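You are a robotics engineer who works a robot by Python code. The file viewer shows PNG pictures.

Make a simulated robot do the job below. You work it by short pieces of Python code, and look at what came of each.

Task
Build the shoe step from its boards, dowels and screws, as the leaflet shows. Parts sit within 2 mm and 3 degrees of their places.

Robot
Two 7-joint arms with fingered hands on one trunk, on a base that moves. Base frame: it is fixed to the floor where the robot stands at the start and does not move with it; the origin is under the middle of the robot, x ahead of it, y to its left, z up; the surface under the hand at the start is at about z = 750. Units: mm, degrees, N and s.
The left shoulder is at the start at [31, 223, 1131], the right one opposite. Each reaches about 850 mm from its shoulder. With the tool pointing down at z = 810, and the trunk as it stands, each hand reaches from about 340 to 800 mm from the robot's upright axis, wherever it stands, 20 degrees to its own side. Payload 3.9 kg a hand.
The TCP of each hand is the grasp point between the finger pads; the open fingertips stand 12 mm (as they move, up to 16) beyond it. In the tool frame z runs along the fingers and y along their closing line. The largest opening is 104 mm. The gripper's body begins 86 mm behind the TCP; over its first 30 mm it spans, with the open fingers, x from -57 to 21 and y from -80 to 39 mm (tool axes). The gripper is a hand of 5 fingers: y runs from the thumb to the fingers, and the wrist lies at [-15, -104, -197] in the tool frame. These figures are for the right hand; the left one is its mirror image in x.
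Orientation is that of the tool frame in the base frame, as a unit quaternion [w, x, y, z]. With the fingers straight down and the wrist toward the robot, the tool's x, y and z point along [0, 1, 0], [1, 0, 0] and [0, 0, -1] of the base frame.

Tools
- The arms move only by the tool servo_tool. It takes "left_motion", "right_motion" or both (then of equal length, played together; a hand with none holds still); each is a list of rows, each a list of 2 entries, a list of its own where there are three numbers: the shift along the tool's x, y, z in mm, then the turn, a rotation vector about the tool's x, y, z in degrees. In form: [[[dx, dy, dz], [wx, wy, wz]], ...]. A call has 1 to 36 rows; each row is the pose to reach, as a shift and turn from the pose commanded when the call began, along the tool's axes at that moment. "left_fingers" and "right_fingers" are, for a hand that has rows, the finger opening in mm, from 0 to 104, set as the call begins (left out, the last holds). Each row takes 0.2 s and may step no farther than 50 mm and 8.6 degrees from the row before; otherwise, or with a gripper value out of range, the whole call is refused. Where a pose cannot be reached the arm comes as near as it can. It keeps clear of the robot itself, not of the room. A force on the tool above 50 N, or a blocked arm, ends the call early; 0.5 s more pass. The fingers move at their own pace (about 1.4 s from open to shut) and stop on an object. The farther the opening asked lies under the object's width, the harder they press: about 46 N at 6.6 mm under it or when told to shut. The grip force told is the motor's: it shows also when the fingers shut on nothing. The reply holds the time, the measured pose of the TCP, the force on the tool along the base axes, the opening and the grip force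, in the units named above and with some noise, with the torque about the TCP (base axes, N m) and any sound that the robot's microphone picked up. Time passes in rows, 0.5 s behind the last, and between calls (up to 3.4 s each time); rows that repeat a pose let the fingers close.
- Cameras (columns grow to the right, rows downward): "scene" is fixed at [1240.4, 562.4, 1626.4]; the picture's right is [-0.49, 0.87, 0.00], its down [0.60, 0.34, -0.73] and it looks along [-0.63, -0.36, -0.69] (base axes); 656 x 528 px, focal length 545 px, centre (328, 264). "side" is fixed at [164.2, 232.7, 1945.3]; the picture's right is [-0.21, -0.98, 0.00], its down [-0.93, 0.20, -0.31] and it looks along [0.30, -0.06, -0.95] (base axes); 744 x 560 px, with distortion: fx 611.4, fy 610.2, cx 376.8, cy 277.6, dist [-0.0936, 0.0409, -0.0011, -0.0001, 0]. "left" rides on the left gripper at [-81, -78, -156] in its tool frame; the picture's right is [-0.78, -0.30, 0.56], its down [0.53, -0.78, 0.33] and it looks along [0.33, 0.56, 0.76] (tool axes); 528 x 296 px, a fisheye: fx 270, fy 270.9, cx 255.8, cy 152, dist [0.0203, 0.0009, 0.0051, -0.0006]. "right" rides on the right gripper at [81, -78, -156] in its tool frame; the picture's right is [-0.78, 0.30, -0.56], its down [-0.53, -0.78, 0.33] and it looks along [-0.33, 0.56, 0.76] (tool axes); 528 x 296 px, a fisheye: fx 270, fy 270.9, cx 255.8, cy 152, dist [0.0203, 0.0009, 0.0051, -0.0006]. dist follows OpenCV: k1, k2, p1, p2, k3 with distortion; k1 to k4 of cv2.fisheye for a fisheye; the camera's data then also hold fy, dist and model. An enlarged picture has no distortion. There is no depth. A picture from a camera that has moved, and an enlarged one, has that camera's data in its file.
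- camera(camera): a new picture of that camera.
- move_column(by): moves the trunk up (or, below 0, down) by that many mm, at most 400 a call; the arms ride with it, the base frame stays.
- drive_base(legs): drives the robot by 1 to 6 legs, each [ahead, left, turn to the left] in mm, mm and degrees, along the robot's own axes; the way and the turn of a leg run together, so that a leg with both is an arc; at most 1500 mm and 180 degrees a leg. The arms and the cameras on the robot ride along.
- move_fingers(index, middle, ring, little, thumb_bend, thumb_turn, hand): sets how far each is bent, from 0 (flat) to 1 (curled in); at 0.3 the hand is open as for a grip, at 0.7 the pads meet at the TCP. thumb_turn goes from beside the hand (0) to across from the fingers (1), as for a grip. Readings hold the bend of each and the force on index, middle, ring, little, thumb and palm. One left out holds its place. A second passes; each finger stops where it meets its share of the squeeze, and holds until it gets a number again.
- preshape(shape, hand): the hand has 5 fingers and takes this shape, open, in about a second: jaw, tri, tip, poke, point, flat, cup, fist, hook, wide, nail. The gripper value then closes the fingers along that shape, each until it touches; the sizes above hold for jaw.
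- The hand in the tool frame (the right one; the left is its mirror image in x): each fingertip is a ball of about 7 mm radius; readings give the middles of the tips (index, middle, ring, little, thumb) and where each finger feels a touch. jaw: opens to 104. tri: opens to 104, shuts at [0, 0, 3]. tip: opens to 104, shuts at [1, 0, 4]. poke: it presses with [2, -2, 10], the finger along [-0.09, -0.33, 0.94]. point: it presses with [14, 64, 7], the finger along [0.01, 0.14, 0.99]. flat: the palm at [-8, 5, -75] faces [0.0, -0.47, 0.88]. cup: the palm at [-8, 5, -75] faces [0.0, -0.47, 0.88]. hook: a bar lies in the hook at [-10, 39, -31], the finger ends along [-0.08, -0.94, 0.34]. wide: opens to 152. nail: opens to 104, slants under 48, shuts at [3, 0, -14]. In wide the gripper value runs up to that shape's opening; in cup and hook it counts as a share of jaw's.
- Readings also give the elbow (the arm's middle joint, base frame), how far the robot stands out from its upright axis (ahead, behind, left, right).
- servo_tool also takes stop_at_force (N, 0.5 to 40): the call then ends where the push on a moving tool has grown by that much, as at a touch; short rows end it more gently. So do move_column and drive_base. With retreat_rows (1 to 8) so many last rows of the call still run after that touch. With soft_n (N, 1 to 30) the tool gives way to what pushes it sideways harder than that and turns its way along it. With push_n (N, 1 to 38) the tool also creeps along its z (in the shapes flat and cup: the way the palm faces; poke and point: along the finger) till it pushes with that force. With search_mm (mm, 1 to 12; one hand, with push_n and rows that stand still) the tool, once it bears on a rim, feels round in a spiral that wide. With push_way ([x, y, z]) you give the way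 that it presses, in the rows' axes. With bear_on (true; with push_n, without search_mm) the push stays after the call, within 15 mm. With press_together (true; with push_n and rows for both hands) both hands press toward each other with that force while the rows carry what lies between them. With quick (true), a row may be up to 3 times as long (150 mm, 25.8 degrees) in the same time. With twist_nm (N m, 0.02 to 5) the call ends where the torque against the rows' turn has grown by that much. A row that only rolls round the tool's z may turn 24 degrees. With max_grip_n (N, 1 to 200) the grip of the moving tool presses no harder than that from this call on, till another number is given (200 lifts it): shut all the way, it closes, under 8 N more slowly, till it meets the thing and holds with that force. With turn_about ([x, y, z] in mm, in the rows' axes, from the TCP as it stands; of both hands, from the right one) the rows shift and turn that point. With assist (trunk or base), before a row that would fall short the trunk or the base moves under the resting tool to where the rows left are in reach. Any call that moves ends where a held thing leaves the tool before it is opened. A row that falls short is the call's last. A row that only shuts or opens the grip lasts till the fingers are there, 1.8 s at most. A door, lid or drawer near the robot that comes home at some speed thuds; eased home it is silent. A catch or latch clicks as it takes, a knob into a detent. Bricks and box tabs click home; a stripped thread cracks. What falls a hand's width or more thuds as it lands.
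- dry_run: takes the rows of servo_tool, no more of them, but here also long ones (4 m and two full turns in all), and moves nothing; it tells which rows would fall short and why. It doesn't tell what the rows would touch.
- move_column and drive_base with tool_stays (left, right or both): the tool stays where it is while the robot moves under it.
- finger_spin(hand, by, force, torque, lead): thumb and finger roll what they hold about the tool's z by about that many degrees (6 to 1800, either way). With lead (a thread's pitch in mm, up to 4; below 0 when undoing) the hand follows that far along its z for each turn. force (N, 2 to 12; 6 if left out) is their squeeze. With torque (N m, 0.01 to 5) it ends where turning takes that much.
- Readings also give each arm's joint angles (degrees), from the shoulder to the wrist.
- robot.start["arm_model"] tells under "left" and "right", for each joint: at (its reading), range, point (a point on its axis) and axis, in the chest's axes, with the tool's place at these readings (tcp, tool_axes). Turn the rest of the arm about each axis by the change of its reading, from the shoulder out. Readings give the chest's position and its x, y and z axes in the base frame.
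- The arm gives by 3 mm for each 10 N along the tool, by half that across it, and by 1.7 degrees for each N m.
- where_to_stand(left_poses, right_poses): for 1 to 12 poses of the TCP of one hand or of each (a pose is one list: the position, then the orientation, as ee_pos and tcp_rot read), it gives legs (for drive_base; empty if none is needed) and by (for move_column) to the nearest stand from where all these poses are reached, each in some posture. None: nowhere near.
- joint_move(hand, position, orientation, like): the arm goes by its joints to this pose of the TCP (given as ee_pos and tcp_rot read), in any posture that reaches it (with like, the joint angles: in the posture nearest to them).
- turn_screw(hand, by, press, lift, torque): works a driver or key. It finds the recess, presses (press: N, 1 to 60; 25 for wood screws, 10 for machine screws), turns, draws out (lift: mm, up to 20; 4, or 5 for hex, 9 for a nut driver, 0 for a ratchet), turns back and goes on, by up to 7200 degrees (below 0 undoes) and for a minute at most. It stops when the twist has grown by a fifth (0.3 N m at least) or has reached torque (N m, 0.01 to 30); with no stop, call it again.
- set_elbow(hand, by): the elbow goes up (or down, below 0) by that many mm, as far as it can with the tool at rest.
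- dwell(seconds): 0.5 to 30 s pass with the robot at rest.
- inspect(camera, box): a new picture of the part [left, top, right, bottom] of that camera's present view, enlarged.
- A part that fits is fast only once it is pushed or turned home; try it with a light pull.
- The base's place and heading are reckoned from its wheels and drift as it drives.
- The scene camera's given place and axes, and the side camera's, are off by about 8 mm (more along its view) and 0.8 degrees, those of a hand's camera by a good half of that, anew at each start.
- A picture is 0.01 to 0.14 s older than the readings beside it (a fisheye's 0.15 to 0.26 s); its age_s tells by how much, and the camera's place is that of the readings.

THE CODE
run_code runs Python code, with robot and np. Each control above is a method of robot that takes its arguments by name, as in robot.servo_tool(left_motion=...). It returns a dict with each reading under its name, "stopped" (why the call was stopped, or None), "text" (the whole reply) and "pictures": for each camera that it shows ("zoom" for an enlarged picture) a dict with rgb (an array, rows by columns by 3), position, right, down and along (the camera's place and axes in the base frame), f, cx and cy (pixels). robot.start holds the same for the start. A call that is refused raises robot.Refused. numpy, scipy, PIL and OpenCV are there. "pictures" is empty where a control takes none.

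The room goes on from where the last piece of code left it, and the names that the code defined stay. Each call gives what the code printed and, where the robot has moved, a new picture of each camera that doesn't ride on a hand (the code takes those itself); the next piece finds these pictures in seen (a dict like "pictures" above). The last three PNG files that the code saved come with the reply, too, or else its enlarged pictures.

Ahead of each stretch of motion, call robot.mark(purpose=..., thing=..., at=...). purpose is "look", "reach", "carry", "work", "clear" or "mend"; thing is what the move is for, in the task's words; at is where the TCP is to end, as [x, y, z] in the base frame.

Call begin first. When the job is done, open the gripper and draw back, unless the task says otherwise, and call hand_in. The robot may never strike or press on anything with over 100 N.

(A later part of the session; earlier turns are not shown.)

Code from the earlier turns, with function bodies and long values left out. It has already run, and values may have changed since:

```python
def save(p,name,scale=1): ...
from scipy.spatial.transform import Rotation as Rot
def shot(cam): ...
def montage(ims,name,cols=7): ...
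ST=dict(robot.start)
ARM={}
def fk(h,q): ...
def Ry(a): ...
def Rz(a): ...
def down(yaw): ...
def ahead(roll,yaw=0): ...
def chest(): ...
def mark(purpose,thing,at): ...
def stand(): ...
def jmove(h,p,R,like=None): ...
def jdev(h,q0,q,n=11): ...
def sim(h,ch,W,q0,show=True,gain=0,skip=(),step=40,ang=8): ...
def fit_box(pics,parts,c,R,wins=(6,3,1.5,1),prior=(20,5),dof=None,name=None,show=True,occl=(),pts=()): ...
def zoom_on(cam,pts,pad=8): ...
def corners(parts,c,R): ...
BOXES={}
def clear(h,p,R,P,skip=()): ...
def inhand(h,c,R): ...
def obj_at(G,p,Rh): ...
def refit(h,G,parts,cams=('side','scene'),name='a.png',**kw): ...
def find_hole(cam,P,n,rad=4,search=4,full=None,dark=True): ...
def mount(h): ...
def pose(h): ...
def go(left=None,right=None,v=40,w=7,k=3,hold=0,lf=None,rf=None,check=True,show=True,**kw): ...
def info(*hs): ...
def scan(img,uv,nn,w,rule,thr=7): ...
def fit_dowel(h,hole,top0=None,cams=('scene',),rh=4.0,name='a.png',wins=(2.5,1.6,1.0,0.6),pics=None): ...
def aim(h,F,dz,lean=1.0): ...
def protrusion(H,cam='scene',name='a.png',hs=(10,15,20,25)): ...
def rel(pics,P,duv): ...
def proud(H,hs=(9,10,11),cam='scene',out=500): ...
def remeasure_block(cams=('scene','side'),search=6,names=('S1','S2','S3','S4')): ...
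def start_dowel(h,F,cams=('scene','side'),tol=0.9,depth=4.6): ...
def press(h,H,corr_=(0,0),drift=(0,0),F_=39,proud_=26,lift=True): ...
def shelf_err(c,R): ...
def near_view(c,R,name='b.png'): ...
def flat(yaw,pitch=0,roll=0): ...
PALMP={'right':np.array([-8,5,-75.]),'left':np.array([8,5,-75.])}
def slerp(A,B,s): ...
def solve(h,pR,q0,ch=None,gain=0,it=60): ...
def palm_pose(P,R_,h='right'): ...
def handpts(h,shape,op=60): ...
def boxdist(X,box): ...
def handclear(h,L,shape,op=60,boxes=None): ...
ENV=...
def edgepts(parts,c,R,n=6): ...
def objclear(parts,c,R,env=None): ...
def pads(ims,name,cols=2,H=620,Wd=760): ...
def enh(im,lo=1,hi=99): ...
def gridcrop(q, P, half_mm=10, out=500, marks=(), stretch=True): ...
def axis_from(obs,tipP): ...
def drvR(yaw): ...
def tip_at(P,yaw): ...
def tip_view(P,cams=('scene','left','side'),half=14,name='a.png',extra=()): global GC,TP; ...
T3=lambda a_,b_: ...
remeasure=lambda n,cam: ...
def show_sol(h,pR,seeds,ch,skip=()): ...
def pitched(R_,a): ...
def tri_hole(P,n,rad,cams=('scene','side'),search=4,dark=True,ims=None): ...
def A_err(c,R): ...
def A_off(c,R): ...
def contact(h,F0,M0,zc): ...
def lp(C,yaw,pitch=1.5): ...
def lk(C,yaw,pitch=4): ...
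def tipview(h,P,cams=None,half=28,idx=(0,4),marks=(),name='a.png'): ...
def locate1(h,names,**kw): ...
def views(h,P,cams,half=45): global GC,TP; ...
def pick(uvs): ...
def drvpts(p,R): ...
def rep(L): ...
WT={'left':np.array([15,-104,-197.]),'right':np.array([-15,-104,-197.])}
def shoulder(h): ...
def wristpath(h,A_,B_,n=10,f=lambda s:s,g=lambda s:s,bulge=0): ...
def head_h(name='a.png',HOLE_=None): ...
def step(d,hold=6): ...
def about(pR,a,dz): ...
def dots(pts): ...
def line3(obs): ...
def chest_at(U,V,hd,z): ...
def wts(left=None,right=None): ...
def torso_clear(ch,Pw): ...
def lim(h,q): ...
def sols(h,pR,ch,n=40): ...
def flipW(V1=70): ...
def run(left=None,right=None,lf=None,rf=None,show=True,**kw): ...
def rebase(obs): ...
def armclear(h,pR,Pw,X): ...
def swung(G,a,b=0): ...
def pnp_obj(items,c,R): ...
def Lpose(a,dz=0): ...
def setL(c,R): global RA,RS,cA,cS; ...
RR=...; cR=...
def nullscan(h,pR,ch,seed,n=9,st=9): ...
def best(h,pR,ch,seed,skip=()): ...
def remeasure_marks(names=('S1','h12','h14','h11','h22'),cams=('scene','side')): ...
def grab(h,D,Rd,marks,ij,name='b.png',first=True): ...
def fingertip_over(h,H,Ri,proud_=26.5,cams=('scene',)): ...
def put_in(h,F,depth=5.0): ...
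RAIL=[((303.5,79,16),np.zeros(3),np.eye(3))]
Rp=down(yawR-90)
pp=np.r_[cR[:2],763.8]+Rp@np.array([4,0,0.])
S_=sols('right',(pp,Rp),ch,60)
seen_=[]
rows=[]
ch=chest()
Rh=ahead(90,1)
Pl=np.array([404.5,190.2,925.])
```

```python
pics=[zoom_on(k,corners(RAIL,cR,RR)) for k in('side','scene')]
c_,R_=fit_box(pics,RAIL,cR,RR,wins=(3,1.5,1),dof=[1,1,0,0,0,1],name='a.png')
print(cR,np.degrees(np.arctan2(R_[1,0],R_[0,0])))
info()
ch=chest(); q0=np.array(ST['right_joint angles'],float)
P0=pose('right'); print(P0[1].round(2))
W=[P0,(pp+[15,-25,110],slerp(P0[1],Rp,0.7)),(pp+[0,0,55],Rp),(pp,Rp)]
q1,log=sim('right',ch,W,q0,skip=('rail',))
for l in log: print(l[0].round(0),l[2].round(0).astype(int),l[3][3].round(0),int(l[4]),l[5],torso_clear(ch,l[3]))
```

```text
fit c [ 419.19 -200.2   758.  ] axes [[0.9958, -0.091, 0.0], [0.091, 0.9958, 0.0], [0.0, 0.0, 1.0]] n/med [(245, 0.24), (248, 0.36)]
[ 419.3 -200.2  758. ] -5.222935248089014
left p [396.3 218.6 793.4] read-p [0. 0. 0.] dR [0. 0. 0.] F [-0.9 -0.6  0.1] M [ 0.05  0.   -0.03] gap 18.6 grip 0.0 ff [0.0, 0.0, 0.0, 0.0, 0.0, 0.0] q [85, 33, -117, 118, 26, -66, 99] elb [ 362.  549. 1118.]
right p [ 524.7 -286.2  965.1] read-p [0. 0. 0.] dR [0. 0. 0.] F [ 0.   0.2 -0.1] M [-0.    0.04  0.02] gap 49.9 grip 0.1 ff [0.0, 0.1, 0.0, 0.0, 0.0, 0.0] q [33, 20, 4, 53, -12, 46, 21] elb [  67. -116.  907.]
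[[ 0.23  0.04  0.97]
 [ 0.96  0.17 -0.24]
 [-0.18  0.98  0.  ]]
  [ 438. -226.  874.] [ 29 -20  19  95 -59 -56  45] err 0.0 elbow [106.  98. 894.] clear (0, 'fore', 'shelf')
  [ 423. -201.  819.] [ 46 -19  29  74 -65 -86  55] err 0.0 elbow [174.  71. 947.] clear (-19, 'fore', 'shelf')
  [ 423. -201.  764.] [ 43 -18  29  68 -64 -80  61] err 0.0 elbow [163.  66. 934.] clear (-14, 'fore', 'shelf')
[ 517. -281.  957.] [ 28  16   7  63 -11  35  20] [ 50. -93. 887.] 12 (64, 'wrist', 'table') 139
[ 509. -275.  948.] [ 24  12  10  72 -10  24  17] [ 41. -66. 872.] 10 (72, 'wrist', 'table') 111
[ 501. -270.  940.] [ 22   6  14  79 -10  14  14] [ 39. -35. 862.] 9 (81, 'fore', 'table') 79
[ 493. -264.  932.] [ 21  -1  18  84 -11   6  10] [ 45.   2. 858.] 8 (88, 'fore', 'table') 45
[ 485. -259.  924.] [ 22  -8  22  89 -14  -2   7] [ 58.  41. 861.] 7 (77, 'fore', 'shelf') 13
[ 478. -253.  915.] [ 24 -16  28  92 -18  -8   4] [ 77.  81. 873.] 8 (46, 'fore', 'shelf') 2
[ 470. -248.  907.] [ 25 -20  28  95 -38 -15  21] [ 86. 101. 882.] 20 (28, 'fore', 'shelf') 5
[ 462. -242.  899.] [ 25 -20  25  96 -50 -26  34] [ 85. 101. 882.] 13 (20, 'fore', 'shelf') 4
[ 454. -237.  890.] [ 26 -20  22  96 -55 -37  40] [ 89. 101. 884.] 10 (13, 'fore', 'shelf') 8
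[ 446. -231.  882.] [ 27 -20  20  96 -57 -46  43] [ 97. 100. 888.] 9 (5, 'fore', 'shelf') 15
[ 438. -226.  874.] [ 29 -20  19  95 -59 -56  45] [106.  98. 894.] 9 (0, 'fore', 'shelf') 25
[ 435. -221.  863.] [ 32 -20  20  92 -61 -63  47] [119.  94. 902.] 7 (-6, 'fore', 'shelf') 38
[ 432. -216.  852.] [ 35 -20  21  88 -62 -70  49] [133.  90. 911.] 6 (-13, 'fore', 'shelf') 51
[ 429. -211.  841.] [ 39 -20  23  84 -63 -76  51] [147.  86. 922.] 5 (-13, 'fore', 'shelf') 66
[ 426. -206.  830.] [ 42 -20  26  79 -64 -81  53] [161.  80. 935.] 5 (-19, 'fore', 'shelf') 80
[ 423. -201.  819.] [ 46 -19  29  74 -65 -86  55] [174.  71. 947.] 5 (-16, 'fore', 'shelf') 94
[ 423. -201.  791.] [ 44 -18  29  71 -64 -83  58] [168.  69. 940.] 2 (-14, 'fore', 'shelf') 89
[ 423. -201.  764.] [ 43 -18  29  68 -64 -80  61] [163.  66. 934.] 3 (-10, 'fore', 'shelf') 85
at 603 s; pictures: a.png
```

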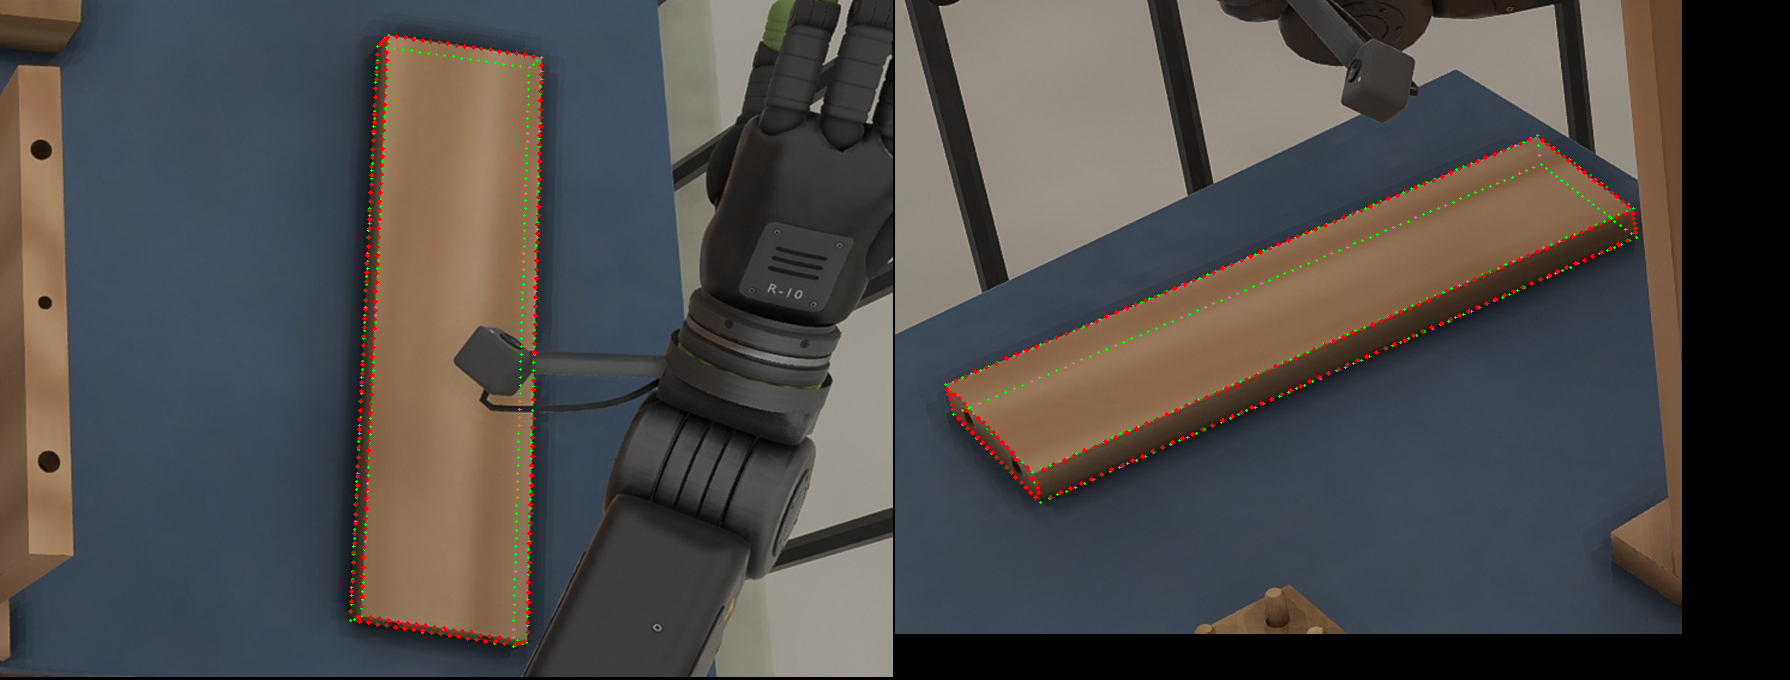

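```python
cR,RR=c_,R_
ims=[]
for y in(-22,22):
    P=cR+RR@[151.75,y,0]; f_=find_hole('scene',P,RR[:,0]); ims.append(f_['im']); print('hole',((f_['P']-cR)@RR).round(1),round(f_['r'],1))
montage(ims,'a.png',2)
def jcheck(h,q0,q1,op=104,n=13,ch=None,skip=('rail',),shape='jaw'):
    ch=ch or chest()
    for s in np.linspace(0,1,n):
        q=q0+(q1-q0)*s; t,R,P,A=fk(h,q); p=ch[0]+ch[1]@t; Rw=ch[1]@R; Pw=ch[0]+P@ch[1].T; H=p+handpts(h,shape,op)@Rw.T
        print(p.round(0),'minz %.0f minV %.0f'%(H[:,2].min(),H[:,1].min()),'elb',Pw[3].round(0),clear(h,p,Rw,Pw,skip),torso_clear(ch,Pw))
for seed in([50,22,-40,75,5,-100,100],[69,32,-86,68,-138,93,-59]):
    qg,e=solve('right',(pp+[0,0,70],Rp),np.array(seed,float)); print(qg.round(0),e,jdev('right',q0,qg)[:3]); jcheck('right',q0,qg)
```

```text
hole [151.8 -28.6  -5.6] 7.5
hole [151.8  22.1   0.5] 4.7
[  51.   25.  -40.   75.    7. -112.   96.] 3.2747596512621476e-13 (np.float64(107.4158984276474), np.float64(6.994458571126415), np.float64(117.22495164260542))
[ 523. -286.  965.] minz 906 minV -312 elb [  67. -116.  907.] (59, 'wrist', 'table') 164
[ 550. -287.  954.] minz 894 minV -325 elb [  73. -119.  912.] (59, 'hand', 'handrail') 167
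[ 570. -286.  939.] minz 882 minV -333 elb [  78. -122.  917.] (58, 'hand', 'handrail') 171
[ 584. -282.  923.] minz 869 minV -338 elb [  84. -124.  923.] (60, 'hand', 'handrail') 175
[ 592. -276.  905.] minz 858 minV -339 elb [  89. -127.  928.] (66, 'hand', 'handrail') 178
[ 592. -268.  887.] minz 848 minV -338 elb [  94. -129.  933.] (74, 'hand', 'balusters') 182
[ 586. -259.  870.] minz 839 minV -334 elb [  99. -132.  939.] (80, 'hand', 'balusters') 186
[ 573. -249.  855.] minz 832 minV -328 elb [ 104. -134.  944.] (88, 'hand', 'balusters') 190
[ 553. -239.  842.] minz 827 minV -319 elb [ 109. -137.  950.] (98, 'hand', 'balusters') 193
[ 527. -229.  832.] minz 824 minV -308 elb [ 113. -139.  956.] (108, 'hand', 'balusters') 197
[ 497. -219.  827.] minz 821 minV -295 elb [ 117. -142.  962.] (110, 'hand', 'table') 200
[ 461. -210.  827.] minz 821 minV -280 elb [ 121. -144.  968.] (113, 'hand', 'table') 204
[ 423. -201.  834.] minz 830 minV -270 elb [ 125. -146.  974.] (105, 'wrist', 'shelf') 207
[  75.   36.  -84.   75. -135.  100.  -61.] 1.039165370103622e-13 (np.float64(255.29078825730775), np.float64(18.274987296271775), np.float64(265.2416378450166))
[ 523. -286.  965.] minz 906 minV -312 elb [  67. -116.  907.] (59, 'wrist', 'table') 164
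[ 549. -217.  994.] minz 943 minV -255 elb [  79. -125.  920.] (85, 'wrist', 'balusters') 174
[ 563. -149. 1007.] minz 968 minV -197 elb [  90. -133.  933.] (101, 'cam', 'table') 184
[ 565.  -88. 1004.] minz 969 minV -147 elb [ 100. -140.  946.] (106, 'cam', 'table') 194
[559. -37. 987.] minz 961 minV -103 elb [ 109. -148.  960.] (87, 'hand', 'shelf') 203
[546.  -2. 958.] minz 919 minV -76 elb [ 117. -155.  974.] (62, 'hand', 'shelf') 212
[529.  15. 923.] minz 871 minV -69 elb [ 123. -162.  989.] (52, 'hand', 'shelf') 221
[509.  13. 886.] minz 830 minV -73 elb [ 129. -169. 1004.] (60, 'hand', 'shelf') 229
[489.  -8. 852.] minz 799 minV -85 elb [ 133. -176. 1019.] (84, 'hand', 'shelf') 236
[470. -44. 828.] minz 780 minV -112 elb [ 136. -182. 1034.] (82, 'hand', 'table') 243
[452. -92. 815.] minz 779 minV -161 elb [ 138. -189. 1049.] (84, 'hand', 'table') 249
[ 437. -146.  817.] minz 796 minV -219 elb [ 138. -195. 1064.] (98, 'hand', 'table') 255
[ 423. -201.  834.] minz 830 minV -270 elb [ 138. -202. 1078.] (105, 'wrist', 'shelf') 260
at 603 s; pictures: a.png
```

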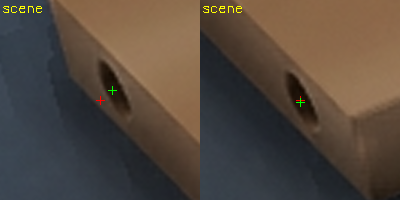

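```python
Rp=down(np.degrees(np.arctan2(RR[1,0],RR[0,0]))-90)
pp=cR+RR@[4,0,0]; pp[2]=763.8; print(pp)
qg,e=solve('right',(pp+[0,0,50],Rp),np.array([66,33,-78,73,36,-100,118.])); print(qg.round(0),e,jdev('right',q0,qg)[:3]); jcheck('right',q0,qg,n=9)
GR=(Rp.T@(cR-pp),Rp.T@RR)
yw=np.degrees(np.arctan2(RR[1,0],RR[0,0]))
def pit(a,y=yw): return Rz(y)@Ry(-a)@down(-90)
Wl=[(pp+[0,0,20],Rp),(pp+[-5,0,70],pit(10)),(pp+[-30,5,140],pit(35,-8)),(np.array([350,-185,955.]),pit(65,-12)),(np.array([300,-180,965.]),pit(90,-15))]
q2,log=sim('right',ch,[(pp+[0,0,50],Rp),(pp,Rp)]+Wl,qg,skip=('rail',))
env={k:v for k,v in {**ENV,**BOXES}.items() if k!='rail'}
for l in log: print(l[0].round(0),l[2].round(0).astype(int),l[3][3].round(0),int(l[4]),l[5],torso_clear(ch,l[3]),objclear(RAIL,*obj_at(GR,l[0],l[1]),env),armclear('right',(l[0],l[1]),l[3],edgepts(RAIL,*obj_at(GR,l[0],l[1]),20))) 
```

```text
[ 423.18 -200.57  763.8 ]
[  68.   34.  -76.   74.   38. -101.  116.] 3.057081785108718e-13 (np.float64(149.03788433602358), np.float64(0.0), np.float64(162.16187585304755))
[ 523. -286.  965.] minz 906 minV -312 elb [  67. -116.  907.] (59, 'wrist', 'table') 164
[ 573. -267.  968.] minz 909 minV -312 elb [  82. -127.  923.] (67, 'hand', 'handrail') 177
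[ 608. -241.  958.] minz 905 minV -301 elb [  95. -138.  940.] (81, 'hand', 'handrail') 190
[ 626. -212.  938.] minz 895 minV -286 elb [ 107. -147.  957.] (102, 'hand', 'handrail') 202
[ 624. -187.  908.] minz 880 minV -268 elb [ 116. -157.  975.] (125, 'hand', 'handrail') 214
[ 602. -171.  873.] minz 860 minV -256 elb [ 123. -166.  994.] (139, 'hand', 'table') 225
[ 559. -168.  840.] minz 827 minV -252 elb [ 129. -176. 1013.] (113, 'hand', 'table') 235
[ 498. -179.  817.] minz 805 minV -256 elb [ 132. -184. 1031.] (99, 'hand', 'table') 244
[ 423. -201.  814.] minz 810 minV -270 elb [ 134. -193. 1050.] (102, 'hand', 'table') 252
  [ 423. -201.  764.] [ 65  32 -78  68  36 -95 118] err 0.0 elbow [ 135. -181. 1030.] clear (52, 'hand', 'table')
  [ 423. -201.  784.] [ 66  33 -77  70  37 -98 117] err 0.0 elbow [ 134. -186. 1038.] clear (72, 'hand', 'table')
  [ 418. -201.  834.] [ 66  41 -75  86  35 -99 125] err 0.0 elbow [ 104. -217. 1052.] clear (95, 'hand', 'table')
  [ 393. -196.  904.] [ 62  53 -72 112  22 -98 146] err 0.0 elbow [  40. -255. 1062.] clear (63, 'elbow', 'handrail')
  [ 350. -185.  955.] [  47   60  -67  129   -8 -100  169] err 0.0 elbow [ -19. -263. 1039.] clear (49, 'elbow', 'handrail')
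  [ 300. -180.  965.] [ -3  41 -27 130 -55 -81 169] err 0.0 elbow [-132. -162.  909.] clear (58, 'elbow', 'handrail')
[ 423. -201.  789.] [ 66  33 -77  71  37 -98 117] [ 134. -188. 1040.] 2 (77, 'hand', 'table') 247 (25, 'table') (-6, 'fingers')
[ 423. -201.  764.] [ 65  32 -78  68  36 -95 118] [ 135. -181. 1030.] 3 (52, 'hand', 'table') 241 (0, 'table') (-6, 'fingers')
[ 423. -201.  784.] [ 66  33 -77  70  37 -98 117] [ 134. -186. 1038.] 2 (72, 'hand', 'table') 246 (20, 'table') (-6, 'fingers')
[ 421. -201.  809.] [ 66  37 -76  79  36 -99 121] [ 119. -203. 1045.] 8 (95, 'hand', 'table') 257 (31, 'table') (-6, 'fingers')
[ 418. -201.  834.] [ 66  41 -75  86  35 -99 125] [ 104. -217. 1052.] 7 (96, 'elbow', 'handrail') 260 (43, 'table') (-6, 'fingers')
[ 412. -199.  851.] [ 66  44 -74  94  32 -99 130] [  87. -230. 1054.] 7 (85, 'elbow', 'handrail') 259 (44, 'table') (-6, 'fingers')
[ 406. -198.  869.] [ 64  48 -73 100  29 -99 136] [  70. -240. 1057.] 6 (76, 'elbow', 'handrail') 253 (46, 'table') (-6, 'fingers')
[ 399. -197.  886.] [ 63  51 -72 106  26 -99 141] [  54. -248. 1059.] 6 (68, 'elbow', 'handrail') 243 (49, 'table') (-6, 'fingers')
[ 393. -196.  904.] [ 62  53 -72 112  22 -98 146] [  40. -255. 1062.] 5 (63, 'elbow', 'handrail') 232 (53, 'table') (-6, 'fingers')
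[ 382. -193.  917.] [ 60  56 -72 118  16 -98 153] [  23. -260. 1061.] 6 (57, 'elbow', 'handrail') 214 (51, 'table') (-6, 'fingers')
[ 372. -190.  929.] [ 58  58 -73 122   9 -99 160] [   9. -264. 1059.] 6 (53, 'elbow', 'handrail') 195 (51, 'table') (-6, 'fingers')
[ 361. -188.  942.] [ 55  60 -74 126   2 -99 166] [  -3. -266. 1057.] 7 (51, 'elbow', 'handrail') 177 (53, 'table') (-6, 'fingers')
[ 350. -185.  955.] [  47   60  -67  129   -8 -100  169] [ -19. -263. 1039.] 10 (49, 'elbow', 'handrail') 158 (58, 'table') (-6, 'fingers')
[ 338. -184.  958.] [ 33  58 -57 131 -20 -99 169] [ -43. -251. 1008.] 13 (58, 'elbow', 'handrail') 143 (55, 'table') (-6, 'fingers')
[ 325. -182.  960.] [ 21  55 -48 131 -31 -96 169] [ -69. -234.  977.] 12 (71, 'wrist', 'shelf') 130 (54, 'table') (-6, 'fingers')
[ 312. -181.  962.] [  8  50 -38 131 -43 -90 169] [ -99. -207.  945.] 12 (77, 'wrist', 'shelf') 120 (56, 'table') (-6, 'fingers')
[ 300. -180.  965.] [ -3  41 -27 130 -55 -81 169] [-132. -162.  909.] 11 (82, 'wrist', 'shelf') 108 (59, 'table') (-6, 'fingers')
at 603 s; pictures: none, as the robot has not moved
```

```python
qg,e=solve('right',(pp+[0,0,45],Rp),np.array([58,30,-60,73,24,-103,108.])); print(qg.round(0),e,jdev('right',q0,qg)[:3]); jcheck('right',q0,qg,n=7)
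Wl=[(pp+[0,0,20],Rp),(pp+[-3,0,65],pit(12)),(pp+[-20,0,130],pit(38,-3)),(np.array([365,-195,945.]),pit(68,3)),(np.array([315,-190,960.]),pit(90,8))]
q2,log=sim('right',ch,[(pp+[0,0,45],Rp),(pp,Rp)]+Wl,qg,skip=('rail',))
print([ (torso_clear(ch,l[3]),objclear(RAIL,*obj_at(GR,l[0],l[1]),env)[0]) for l in log])
def moved(pR,s0,s1):
    Q=Rz(s1[2]-s0[2]); o0=np.array([s0[0],s0[1],0]); o1=np.array([s1[0],s1[1],0]); return o1+Q@(np.array(pR[0])-o0),Q@pR[1]
s0=(*stand()[0],stand()[1]); s1=(-140,540,-22)
for s in np.linspace(0,1,9):
    pR=moved(Wl[-1],s0,np.array(s0)+(np.array(s1)-s0)*s); print(pR[0].round(0),objclear(RAIL,*obj_at(GR,*pR),env),handclear('right',[pR],'jaw',79,{k:BOXES[k] for k in('shelf','A')}))
c2=chest_at(*s1,1165)
q3,log=sim('right',c2,[pR,(np.array([200,180,965.]),Rh),(np.array([300,192,960.]),Rh),(np.array([404,190,950.]),Rh),(np.array([404,190,922.]),Rh)],q2,skip=('rail',))
print([ (torso_clear(c2,l[3]),objclear(RAIL,*obj_at(GR,l[0],l[1]),env)[0]) for l in log])
```

```text
[  59.   31.  -59.   73.   24. -105.  109.] 1.6616396099228654e-13 (np.float64(122.89085791115058), np.float64(1.8414382792036577), np.float64(133.08145752386687))
[ 523. -286.  965.] minz 906 minV -312 elb [  67. -116.  907.] (59, 'wrist', 'table') 164
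[ 578. -273.  949.] minz 892 minV -322 elb [  81. -127.  923.] (63, 'hand', 'handrail') 177
[ 606. -250.  919.] minz 873 minV -317 elb [  94. -137.  939.] (79, 'hand', 'handrail') 190
[ 605. -224.  880.] minz 852 minV -303 elb [ 105. -147.  956.] (105, 'hand', 'balusters') 202
[ 571. -204.  840.] minz 830 minV -287 elb [ 114. -157.  973.] (112, 'hand', 'table') 213
[ 508. -196.  812.] minz 802 minV -274 elb [ 121. -166.  991.] (93, 'hand', 'table') 224
[ 423. -201.  809.] minz 805 minV -270 elb [ 126. -176. 1008.] (97, 'hand', 'table') 234
  [ 423. -201.  764.] [  56   29  -61   68   23 -100  110] err 0.0 elbow [ 125. -165.  993.] clear (52, 'hand', 'table')
  [ 423. -201.  784.] [  57   30  -60   70   23 -102  109] err 0.0 elbow [ 125. -170. 1000.] clear (72, 'hand', 'table')
  [ 420. -201.  829.] [  54   37  -57   87   21 -102  117] err 0.0 elbow [  92. -199. 1003.] clear (92, 'hand', 'table')
  [ 403. -201.  894.] [ 45  51 -52 111  12 -93 135] err 0.0 elbow [  15. -240. 1009.] clear (69, 'elbow', 'handrail')
  [ 365. -195.  945.] [ 26  66 -48 126 -13 -72 165] err 0.0 elbow [ -81. -265. 1035.] clear (46, 'elbow', 'handrail')
  [ 315. -190.  960.] [-18  40  -2 127 -44 -39 168] err 0.0 elbow [-195. -149.  922.] clear (57, 'elbow', 'handrail')
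[(229, 22), (223, 0), (228, 20), (238, 26), (244, 32), (245, 32), (241, 32), (237, 34), (228, 37), (218, 35), (206, 36), (198, 39), (188, 45), (179, 45), (173, 48), (165, 54)]
[ 315. -190.  960.] (54, 'table') [197]
[ 295. -160.  960.] (54, 'table') [166]
[ 276. -129.  960.] (54, 'table') [135]
[256. -99. 960.] (54, 'table') [104]
[236. -68. 960.] (54, 'table') [73]
[217. -37. 960.] (44, 'A') [48]
[197.  -7. 960.] (43, 'shelf') [39]
[177.  24. 960.] (52, 'shelf') [54]
[157.  55. 960.] (54, 'table') [76]
  [200. 180. 965.] [ -7  24 -24 131 -55 -53 154] err 0.0 elbow [-282.  219.  862.] clear (102, 'hand', 'shelf')
  [300. 192. 960.] [  9  15 -28 114 -54 -52 151] err 0.0 elbow [-180.  237.  848.] clear (62, 'hand', 'shelf')
  [404. 190. 950.] [ 24   6 -29  92 -57 -47 157] err 0.0 elbow [-87. 251. 865.] clear (57, 'hand', 'shelf')
  [404. 190. 922.] [ 23   6 -30  88 -63 -45 163] err 0.0 elbow [-92. 255. 862.] clear (57, 'hand', 'shelf')
[(137, 55), (110, 47), (83, 48), (59, 49), (61, 41), (66, 39), (65, 38), (69, 34), (72, 31), (70, 28), (66, 0)]
at 603 s; pictures: none, as the robot has not moved
```

```python
print(PALMP, WT)
PL0=pose('left'); ql=np.array(ST['left_joint angles'],float)
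rdy=palm_pose(np.array([480,440,1120.]),flat(-15),'left'); print(rdy[0].round(0))
WL=[(PL0[0]+[0,0,60],PL0[1]),(PL0[0]+[25,0,170],slerp(PL0[1],rdy[1],0.15)),(np.array([480,280,1060.]),slerp(PL0[1],rdy[1],0.5)),rdy]
q4,log=sim('left',ch,[PL0]+WL,ql,skip=('rail',))
tools={'s':((40,40,130),np.array([416,325,885.]),np.eye(3)),'d':((70,70,160),np.array([496,330,897.]),np.eye(3)),'sh':BOXES['shelf']}
print(handclear('left',[(l[0],l[1]) for l in log],'jaw',20,tools),[int(l[4]) for l in log])
pl2=moved(rdy,s0,s1)
for yaw in(-30,-45,-60):
    top=palm_pose(np.array([408,190,1090.]),flat(yaw),'left'); print(yaw)
    q5,log=sim('left',c2,[pl2,(top[0]+[0,0,50],top[1]),top],q4,skip=('rail',))
```

```text
{'right': array([ -8.,   5., -75.]), 'left': array([  8.,   5., -75.])} {'left': array([  15., -104., -197.]), 'right': array([ -15., -104., -197.])}
[ 508.  424. 1051.]
  [396. 219. 853.] [  93   35 -114  123   34  -68   96] err 0.0 elbow [ 362.  558. 1155.] clear (34, 'hand', 'sdrv')
  [421. 219. 963.] [ 106   38 -107  126   49  -71   90] err 0.0 elbow [ 352.  576. 1218.] clear (48, 'hand', 'sdrv')
  [ 480.  280. 1060.] [ 116   51 -104  125   53  -69   79] err 0.0 elbow [ 309.  646. 1245.] clear (77, 'hand', 'drv')
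  [ 508.  424. 1051.] [ 113   81 -109  133   33  -56   73] err 0.0 elbow [ 198.  758. 1182.] clear (107, 'hand', 'drv')
[21, 22, 36, 39, 37, 30, 38, 49, 66, 63, 60, 62, 80] [4, 4, 4, 4, 4, 3, 3, 3, 2, 7, 7, 7, 7]
-30
  [ 431.  168. 1071.] [ 103   -5 -101   61   41  -58   80] err 0.0 elbow [ 242.  573. 1218.] clear (96, 'hand', 'shelf')
  [ 431.  168. 1021.] [  99   -5 -104   62   36  -57   85] err 0.0 elbow [ 245.  571. 1192.] clear (75, 'hand', 'shelf')
-45
  [ 424.  162. 1071.] [ 104    0 -102   65   46  -42   70] err 0.0 elbow [ 257.  602. 1223.] clear (94, 'hand', 'shelf')
  [ 424.  162. 1021.] [  99    0 -104   65   39  -41   76] err 0.0 elbow [ 260.  600. 1194.] clear (73, 'hand', 'shelf')
-60
  [ 417.  159. 1071.] [ 107    3 -109   64   65  -24   52] err 0.0 elbow [ 259.  617. 1238.] clear (93, 'hand', 'shelf')
  [ 417.  159. 1021.] [ 101    3 -109   64   53  -22   60] err 0.0 elbow [ 265.  615. 1206.] clear (72, 'hand', 'shelf')
at 603 s; pictures: none, as the robot has not moved
```

```python
rdy=palm_pose(np.array([540,420,1130.]),flat(-20),'left')
WL=[(PL0[0]+[0,-3,60],PL0[1]),(PL0[0]+[25,-3,170],slerp(PL0[1],rdy[1],0.15)),(np.array([490,270,1060.]),slerp(PL0[1],rdy[1],0.5)),rdy]
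mark('clear','dowels in the left side',rdy[0])
go(left=WL,right=[pose('right')],v=42,rf=104)
mark('reach','rail',pp)
jmove('right',pp+[0,0,45],Rp,like=qg)
print(chest()[0].round(0))
tipview('right',pp+[0,0,20],cams=('scene','side'),half=80,idx=(0,1,2,4))
```

```text
t=607.1  
left p [ 566.3  401.9 1061.5] read-p [-0.  -2.6  0. ] dR [0.2 0.  0.1] F [ 0.5 -0.4 -0.8] M [-0.03  0.   -0.01] gap 18.1 grip 0.1 ff [0.0, 0.1, 0.0, 0.1, 0.1, 0.0] q [110, 73, -106, 120, 38, -46, 67] elb [ 239.  734. 1195.]
right p [ 524.7 -286.2  965.1] read-p [ 1.6 -0.4 -1.5] dR [ 0. -0. -0.] F [-0.7 -0.5  0.7] M [ 0.   -0.01 -0.04] gap 97.6 grip 0.0 ff [0.0, 0.0, 0.0, 0.1, 0.0, 0.0] q [34, 20, 4, 51, -12, 48, 21] elb [  70. -117.  911.]
t=611.0  
right p [ 421.9 -200.3  808.5] read-p [0. 0. 0.] dR [0. 0. 0.] F [0.5 0.5 0. ] M [ 0.01  0.03 -0.02] gap 97.6 grip 0.0 ff [0.1, 0.0, 0.1, 0.0, 0.0, 0.0] q [58, 31, -59, 74, 24, -105, 109] elb [ 124. -177. 1007.]
[ -50.  263. 1165.]
at 611 s; pictures: scene, side, a.png
```

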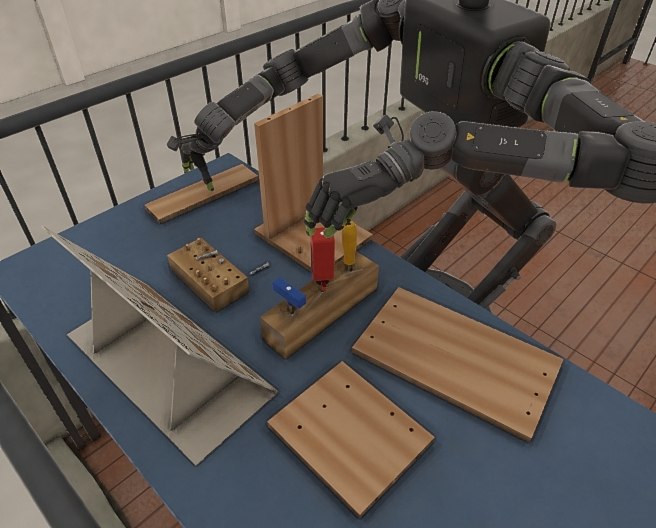

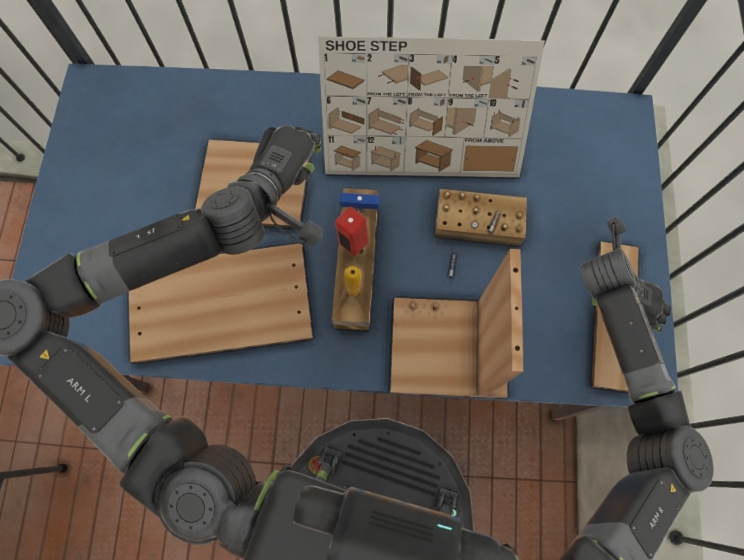

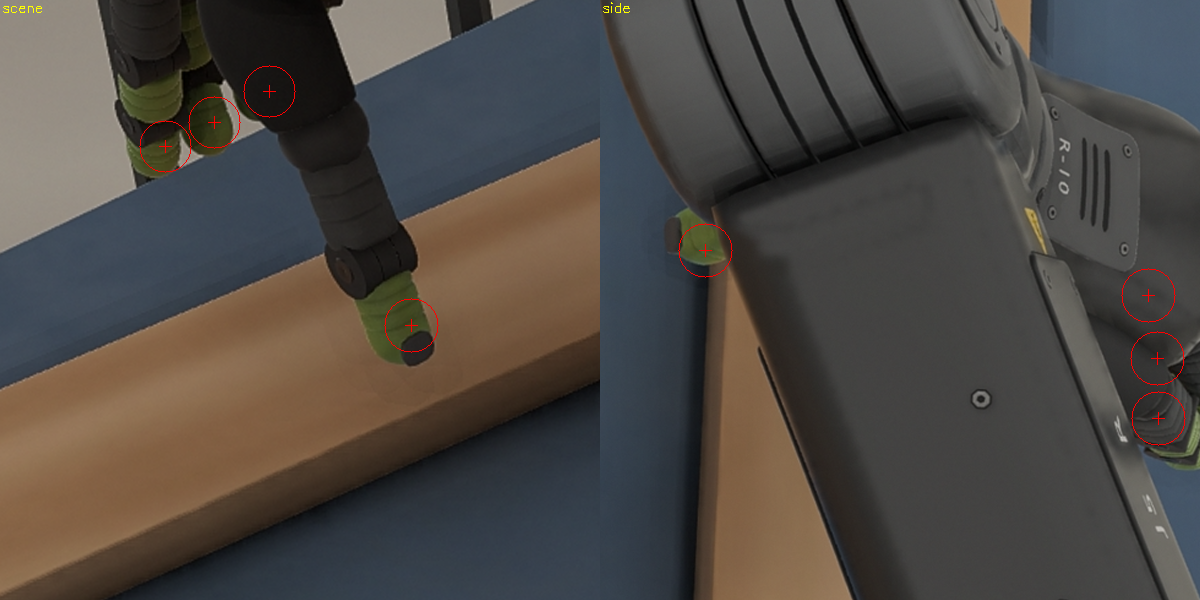

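```python
print([ (k,ST[k]) for k in ST if 'right' in k and 'tip' in k])
go(right=[(pp,Rp)],v=20,k=2)
print([ (k,ST[k]) for k in ST if 'right' in k and 'tip' in k])
```

```text
[('right_fingertips', [[5.6, 56.4, 3.2], [-10.7, 59.3, 3.8], [-27.9, 58.4, 0.4], [-43.7, 56.7, -18.9], [-0.5, -59.5, 1.6]])]
t=612.2  
right p [ 423.2 -200.6  763.8] read-p [1.  1.  0.5] dR [-0.   0.3 -0.1] F [-0.1  0.9  0.4] M [-0.04 -0.   -0.01] gap 97.6 grip 0.1 ff [0.1, 0.0, 0.0, 0.0, 0.1, 0.1] q [56, 29, -61, 68, 23, -100, 110] elb [ 128. -164.  996.]
[('right_fingertips', [[5.6, 56.4, 3.2], [-10.7, 59.3, 3.8], [-27.9, 58.4, 0.4], [-43.7, 56.7, -18.9], [-0.5, -59.5, 1.6]])]
at 612 s; pictures: scene, side
```

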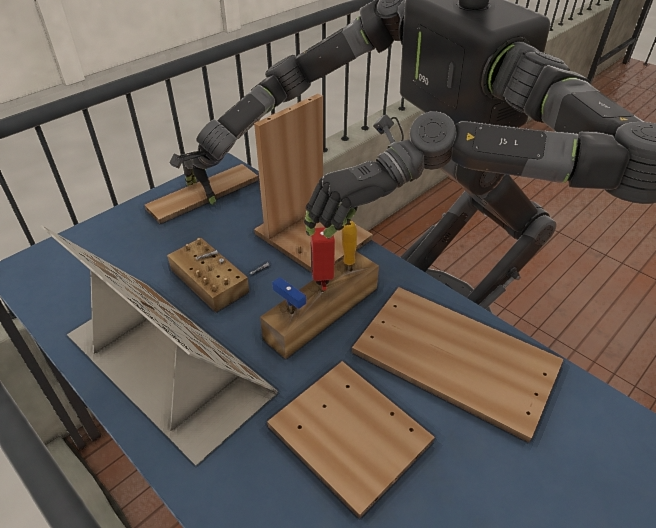

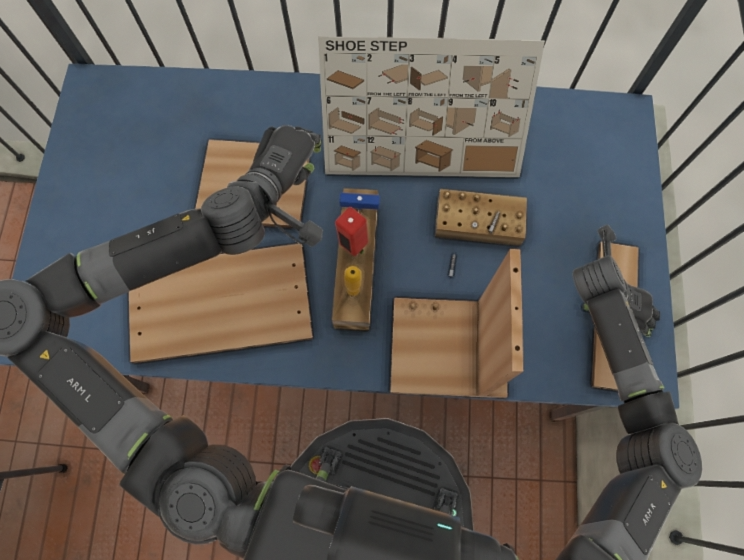

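```python
pp2=pp-[0,0,2.5]
go(right=[(pp2,Rp)],k=1,hold=3,rf=0)
print([ (k,ST[k]) for k in ST if 'right' in k and ('tip' in k or 'touch' in k)])
pics=[zoom_on(k,corners(RAIL,cR,RR)) for k in('side','scene')]
c_,R_=fit_box(pics,RAIL,cR,RR,wins=(5,3,1.5,1),dof=[1,1,0,0,0,1],name='a.png'); GR=inhand('right',c_,R_); print(GR[0].round(1),np.degrees(Rot.from_matrix(GR[1]@(Rp.T@RR).T).as_rotvec()).round(1))
```

```text
t=613.5  {'left_mean force': [0.33, -0.03, -0.19], 'right_mean force': [0.05, -0.45, 0.79], 'right_touch': [None, [-8.3, 45.5, 9.4], [-28.1, 41.2, -0.3], None, [-0.1, -38.8, 3.3]]}
right p [ 423.2 -200.6  761.3] read-p [0.7 0.8 0.2] dR [-0.2  0.4  0. ] F [ 0.2 -1.4  3. ] M [-0.07 -0.02  0.06] gap 83.1 grip 23.6 ff [0.0, 2.0, 0.8, 0.0, 0.6, 0.0] q [56, 29, -62, 67, 23, -100, 110] elb [ 127. -160.  993.]
[('right_fingertips', [[6.1, 55.3, 3.9], [-10.0, 46.7, 3.4], [-27.9, 47.6, 0.0], [-42.4, 43.6, -12.9], [-0.1, -45.9, 3.5]]), ('right_touch', [None, [-8.3, 45.5, 9.4], [-28.1, 41.2, -0.3], None, [-0.1, -38.8, 3.3]])]
fit c [ 419.09 -200.17  758.  ] axes [[0.9958, -0.092, 0.0], [0.092, 0.9958, 0.0], [0.0, 0.0, 1.0]] n/med [(115, 0.19), (232, 0.31)]
[-4.1 -0.   3.3] [0.  0.  0.1]
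at 613 s; pictures: scene, side, a.png
```

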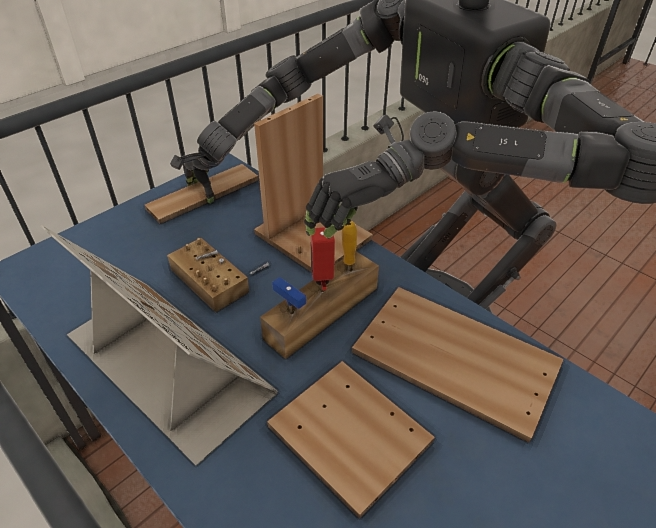

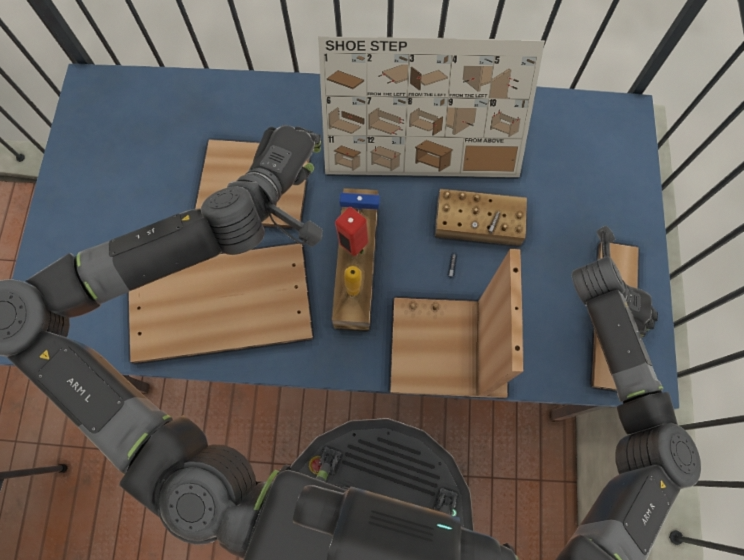

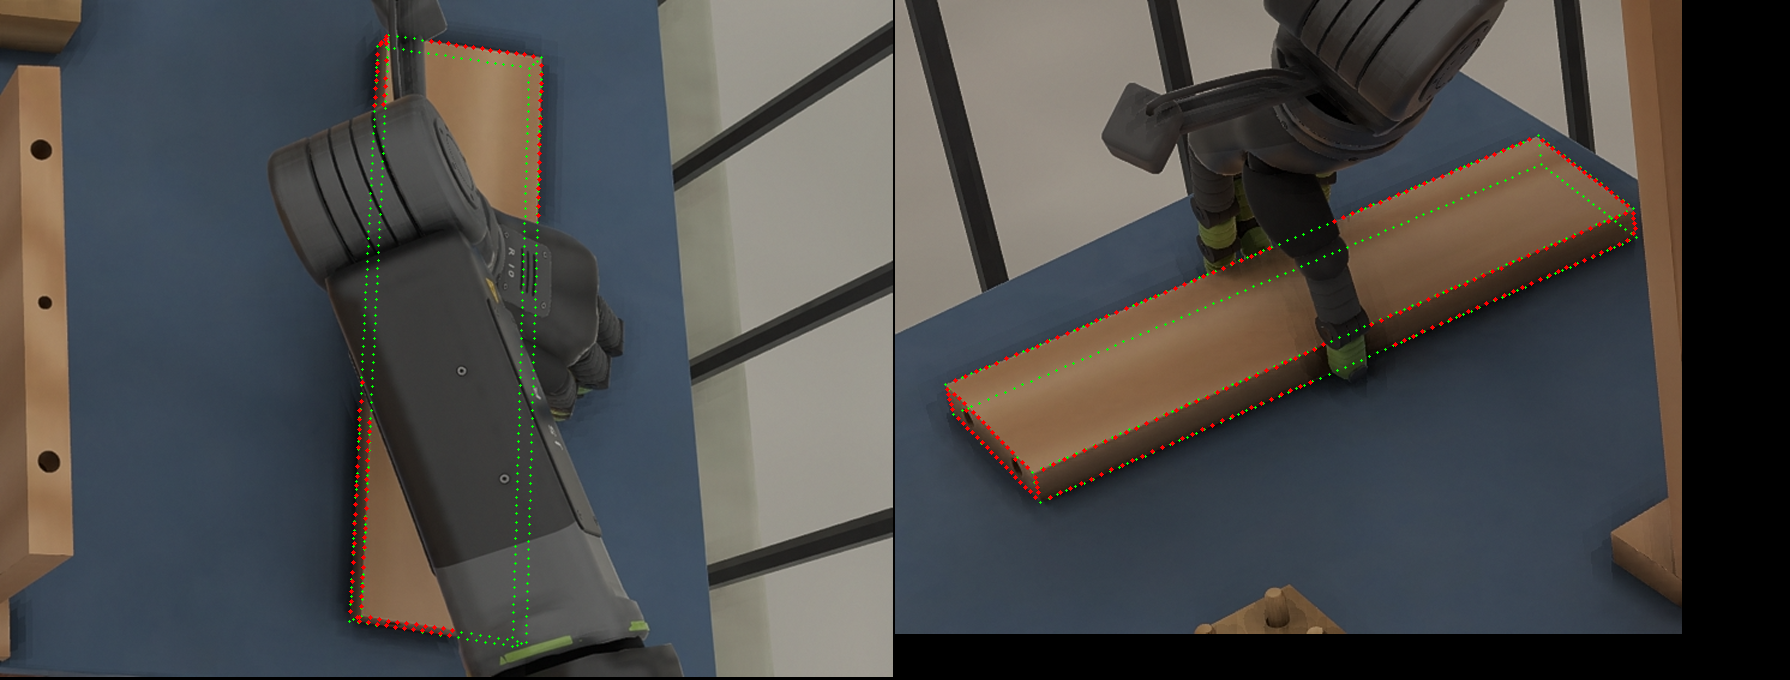

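```python
go(right=[(pp2+[0,0,1],Rp)],k=1,hold=2,rf=0)
print([ (k,ST[k]) for k in ST if 'right' in k and ('tip' in k or 'touch' in k or 'bend' in k)])
```

```text
t=614.3  {'left_mean force': [-0.33, -0.31, 0.47], 'right_mean force': [-0.12, 0.2, -1.73], 'right_touch': [[6.5, 43.0, -1.9], [-11.4, 42.5, 3.9], [-27.6, 41.5, 0.5], None, [3.1, -36.7, 3.6]]}
right p [ 423.2 -200.6  762.3] read-p [ 0.3  0.5 -0.4] dR [0.1 0.6 0.1] F [-0.1 -0.3 -2.4] M [-0.01 -0.01 -0.02] gap 75.2 grip 46.3 ff [23.1, 14.3, 6.6, 0.0, 44.0, 0.0] q [56, 29, -61, 68, 23, -100, 110] elb [ 123. -163.  994.]
[('right_bend', [0.37, 0.39, 0.4, 0.42, 0.46, 0.98]), ('right_fingertips', [[6.0, 48.6, 5.8], [-10.0, 46.7, 3.4], [-27.9, 47.6, 0.0], [-42.8, 46.1, -13.7], [3.9, -41.5, 2.0]]), ('right_touch', [[6.5, 43.0, -1.9], [-11.4, 42.5, 3.9], [-27.6, 41.5, 0.5], None, [3.1, -36.7, 3.6]])]
at 614 s; pictures: scene, side
```

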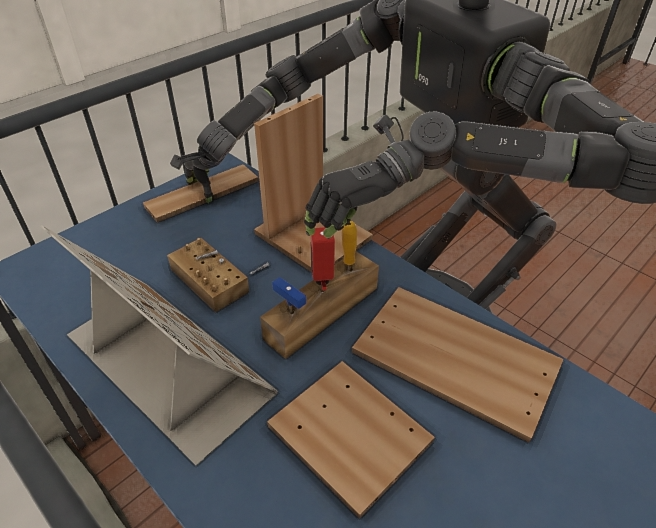

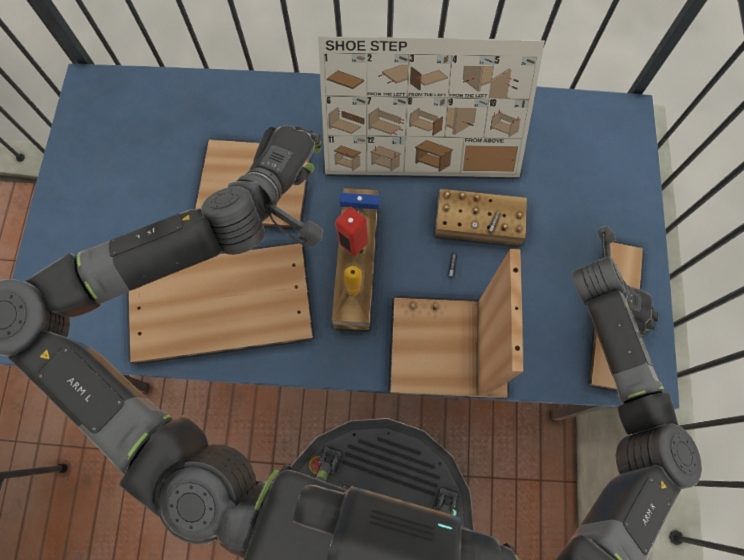

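```python
c_,R_,GR=refit('right',GR,RAIL,name='b.png')
print(np.degrees(Rot.from_matrix(GR[1]@(Rp.T@RR).T).as_rotvec()).round(1))
mark('carry','rail',[404,190,922])
Wl=[(pp+[0,0,20],Rp),(pp+[-3,0,65],pit(12)),(pp+[-20,0,130],pit(38,-3))]
go(right=Wl,v=25,w=6)
print([ (k,ST[k]) for k in ST if 'right' in k and ('tip' in k or 'touch' in k)])
c_,R_,GR=refit('right',GR,RAIL,name='a.png')
```

```text
fit c [ 420.04 -202.74  758.01] axes [[0.9905, -0.1376, 0.0023], [0.1376, 0.9904, -0.0127], [-0.0006, 0.0129, 0.9999]] n/med [(106, 0.18), (228, 0.19)]
in hand [-2.9  2.5  4.3] moved [1.2 2.5 1. ] turned [-0.73  0.12  2.63]
[-0.7  0.1  2.7]
t=616.8  {'right_touch': [[7.8, 43.3, -2.2], [-10.7, 42.6, 4.0], [-26.7, 43.0, 0.6], None, [-1.6, -37.5, 2.9]]}
right p [ 403.2 -200.6  893.8] read-p [2.5 0.3 0.5] dR [0.2 0.3 0.3] F [-1.3 -0.3 -2.4] M [ 0.02  0.02 -0.01] gap 75.8 grip 46.1 ff [20.0, 15.4, 8.5, 0.0, 43.9, 0.1] q [46, 51, -52, 111, 13, -93, 134] elb [  16. -242. 1011.]
[('right_fingertips', [[6.4, 47.2, 5.9], [-10.0, 46.7, 3.4], [-26.8, 46.8, -0.4], [-42.8, 46.1, -13.7], [-1.7, -41.1, 3.1]]), ('right_touch', [[7.8, 43.3, -2.2], [-10.7, 42.6, 4.0], [-26.7, 43.0, 0.6], None, [-1.6, -37.5, 2.9]])]
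fit c [ 403.02 -202.28  887.53] axes [[0.7853, -0.0281, 0.6185], [0.0412, 0.9991, -0.0069], [-0.6177, 0.0309, 0.7858]] n/med [(144, 0.18), (231, 0.15)]
in hand [-3.9  1.7  4.9] moved [-1.  -0.7  0.6] turned [ 0.81  0.09 -3.44]
at 617 s; pictures: scene, side, b.png, a.png
```

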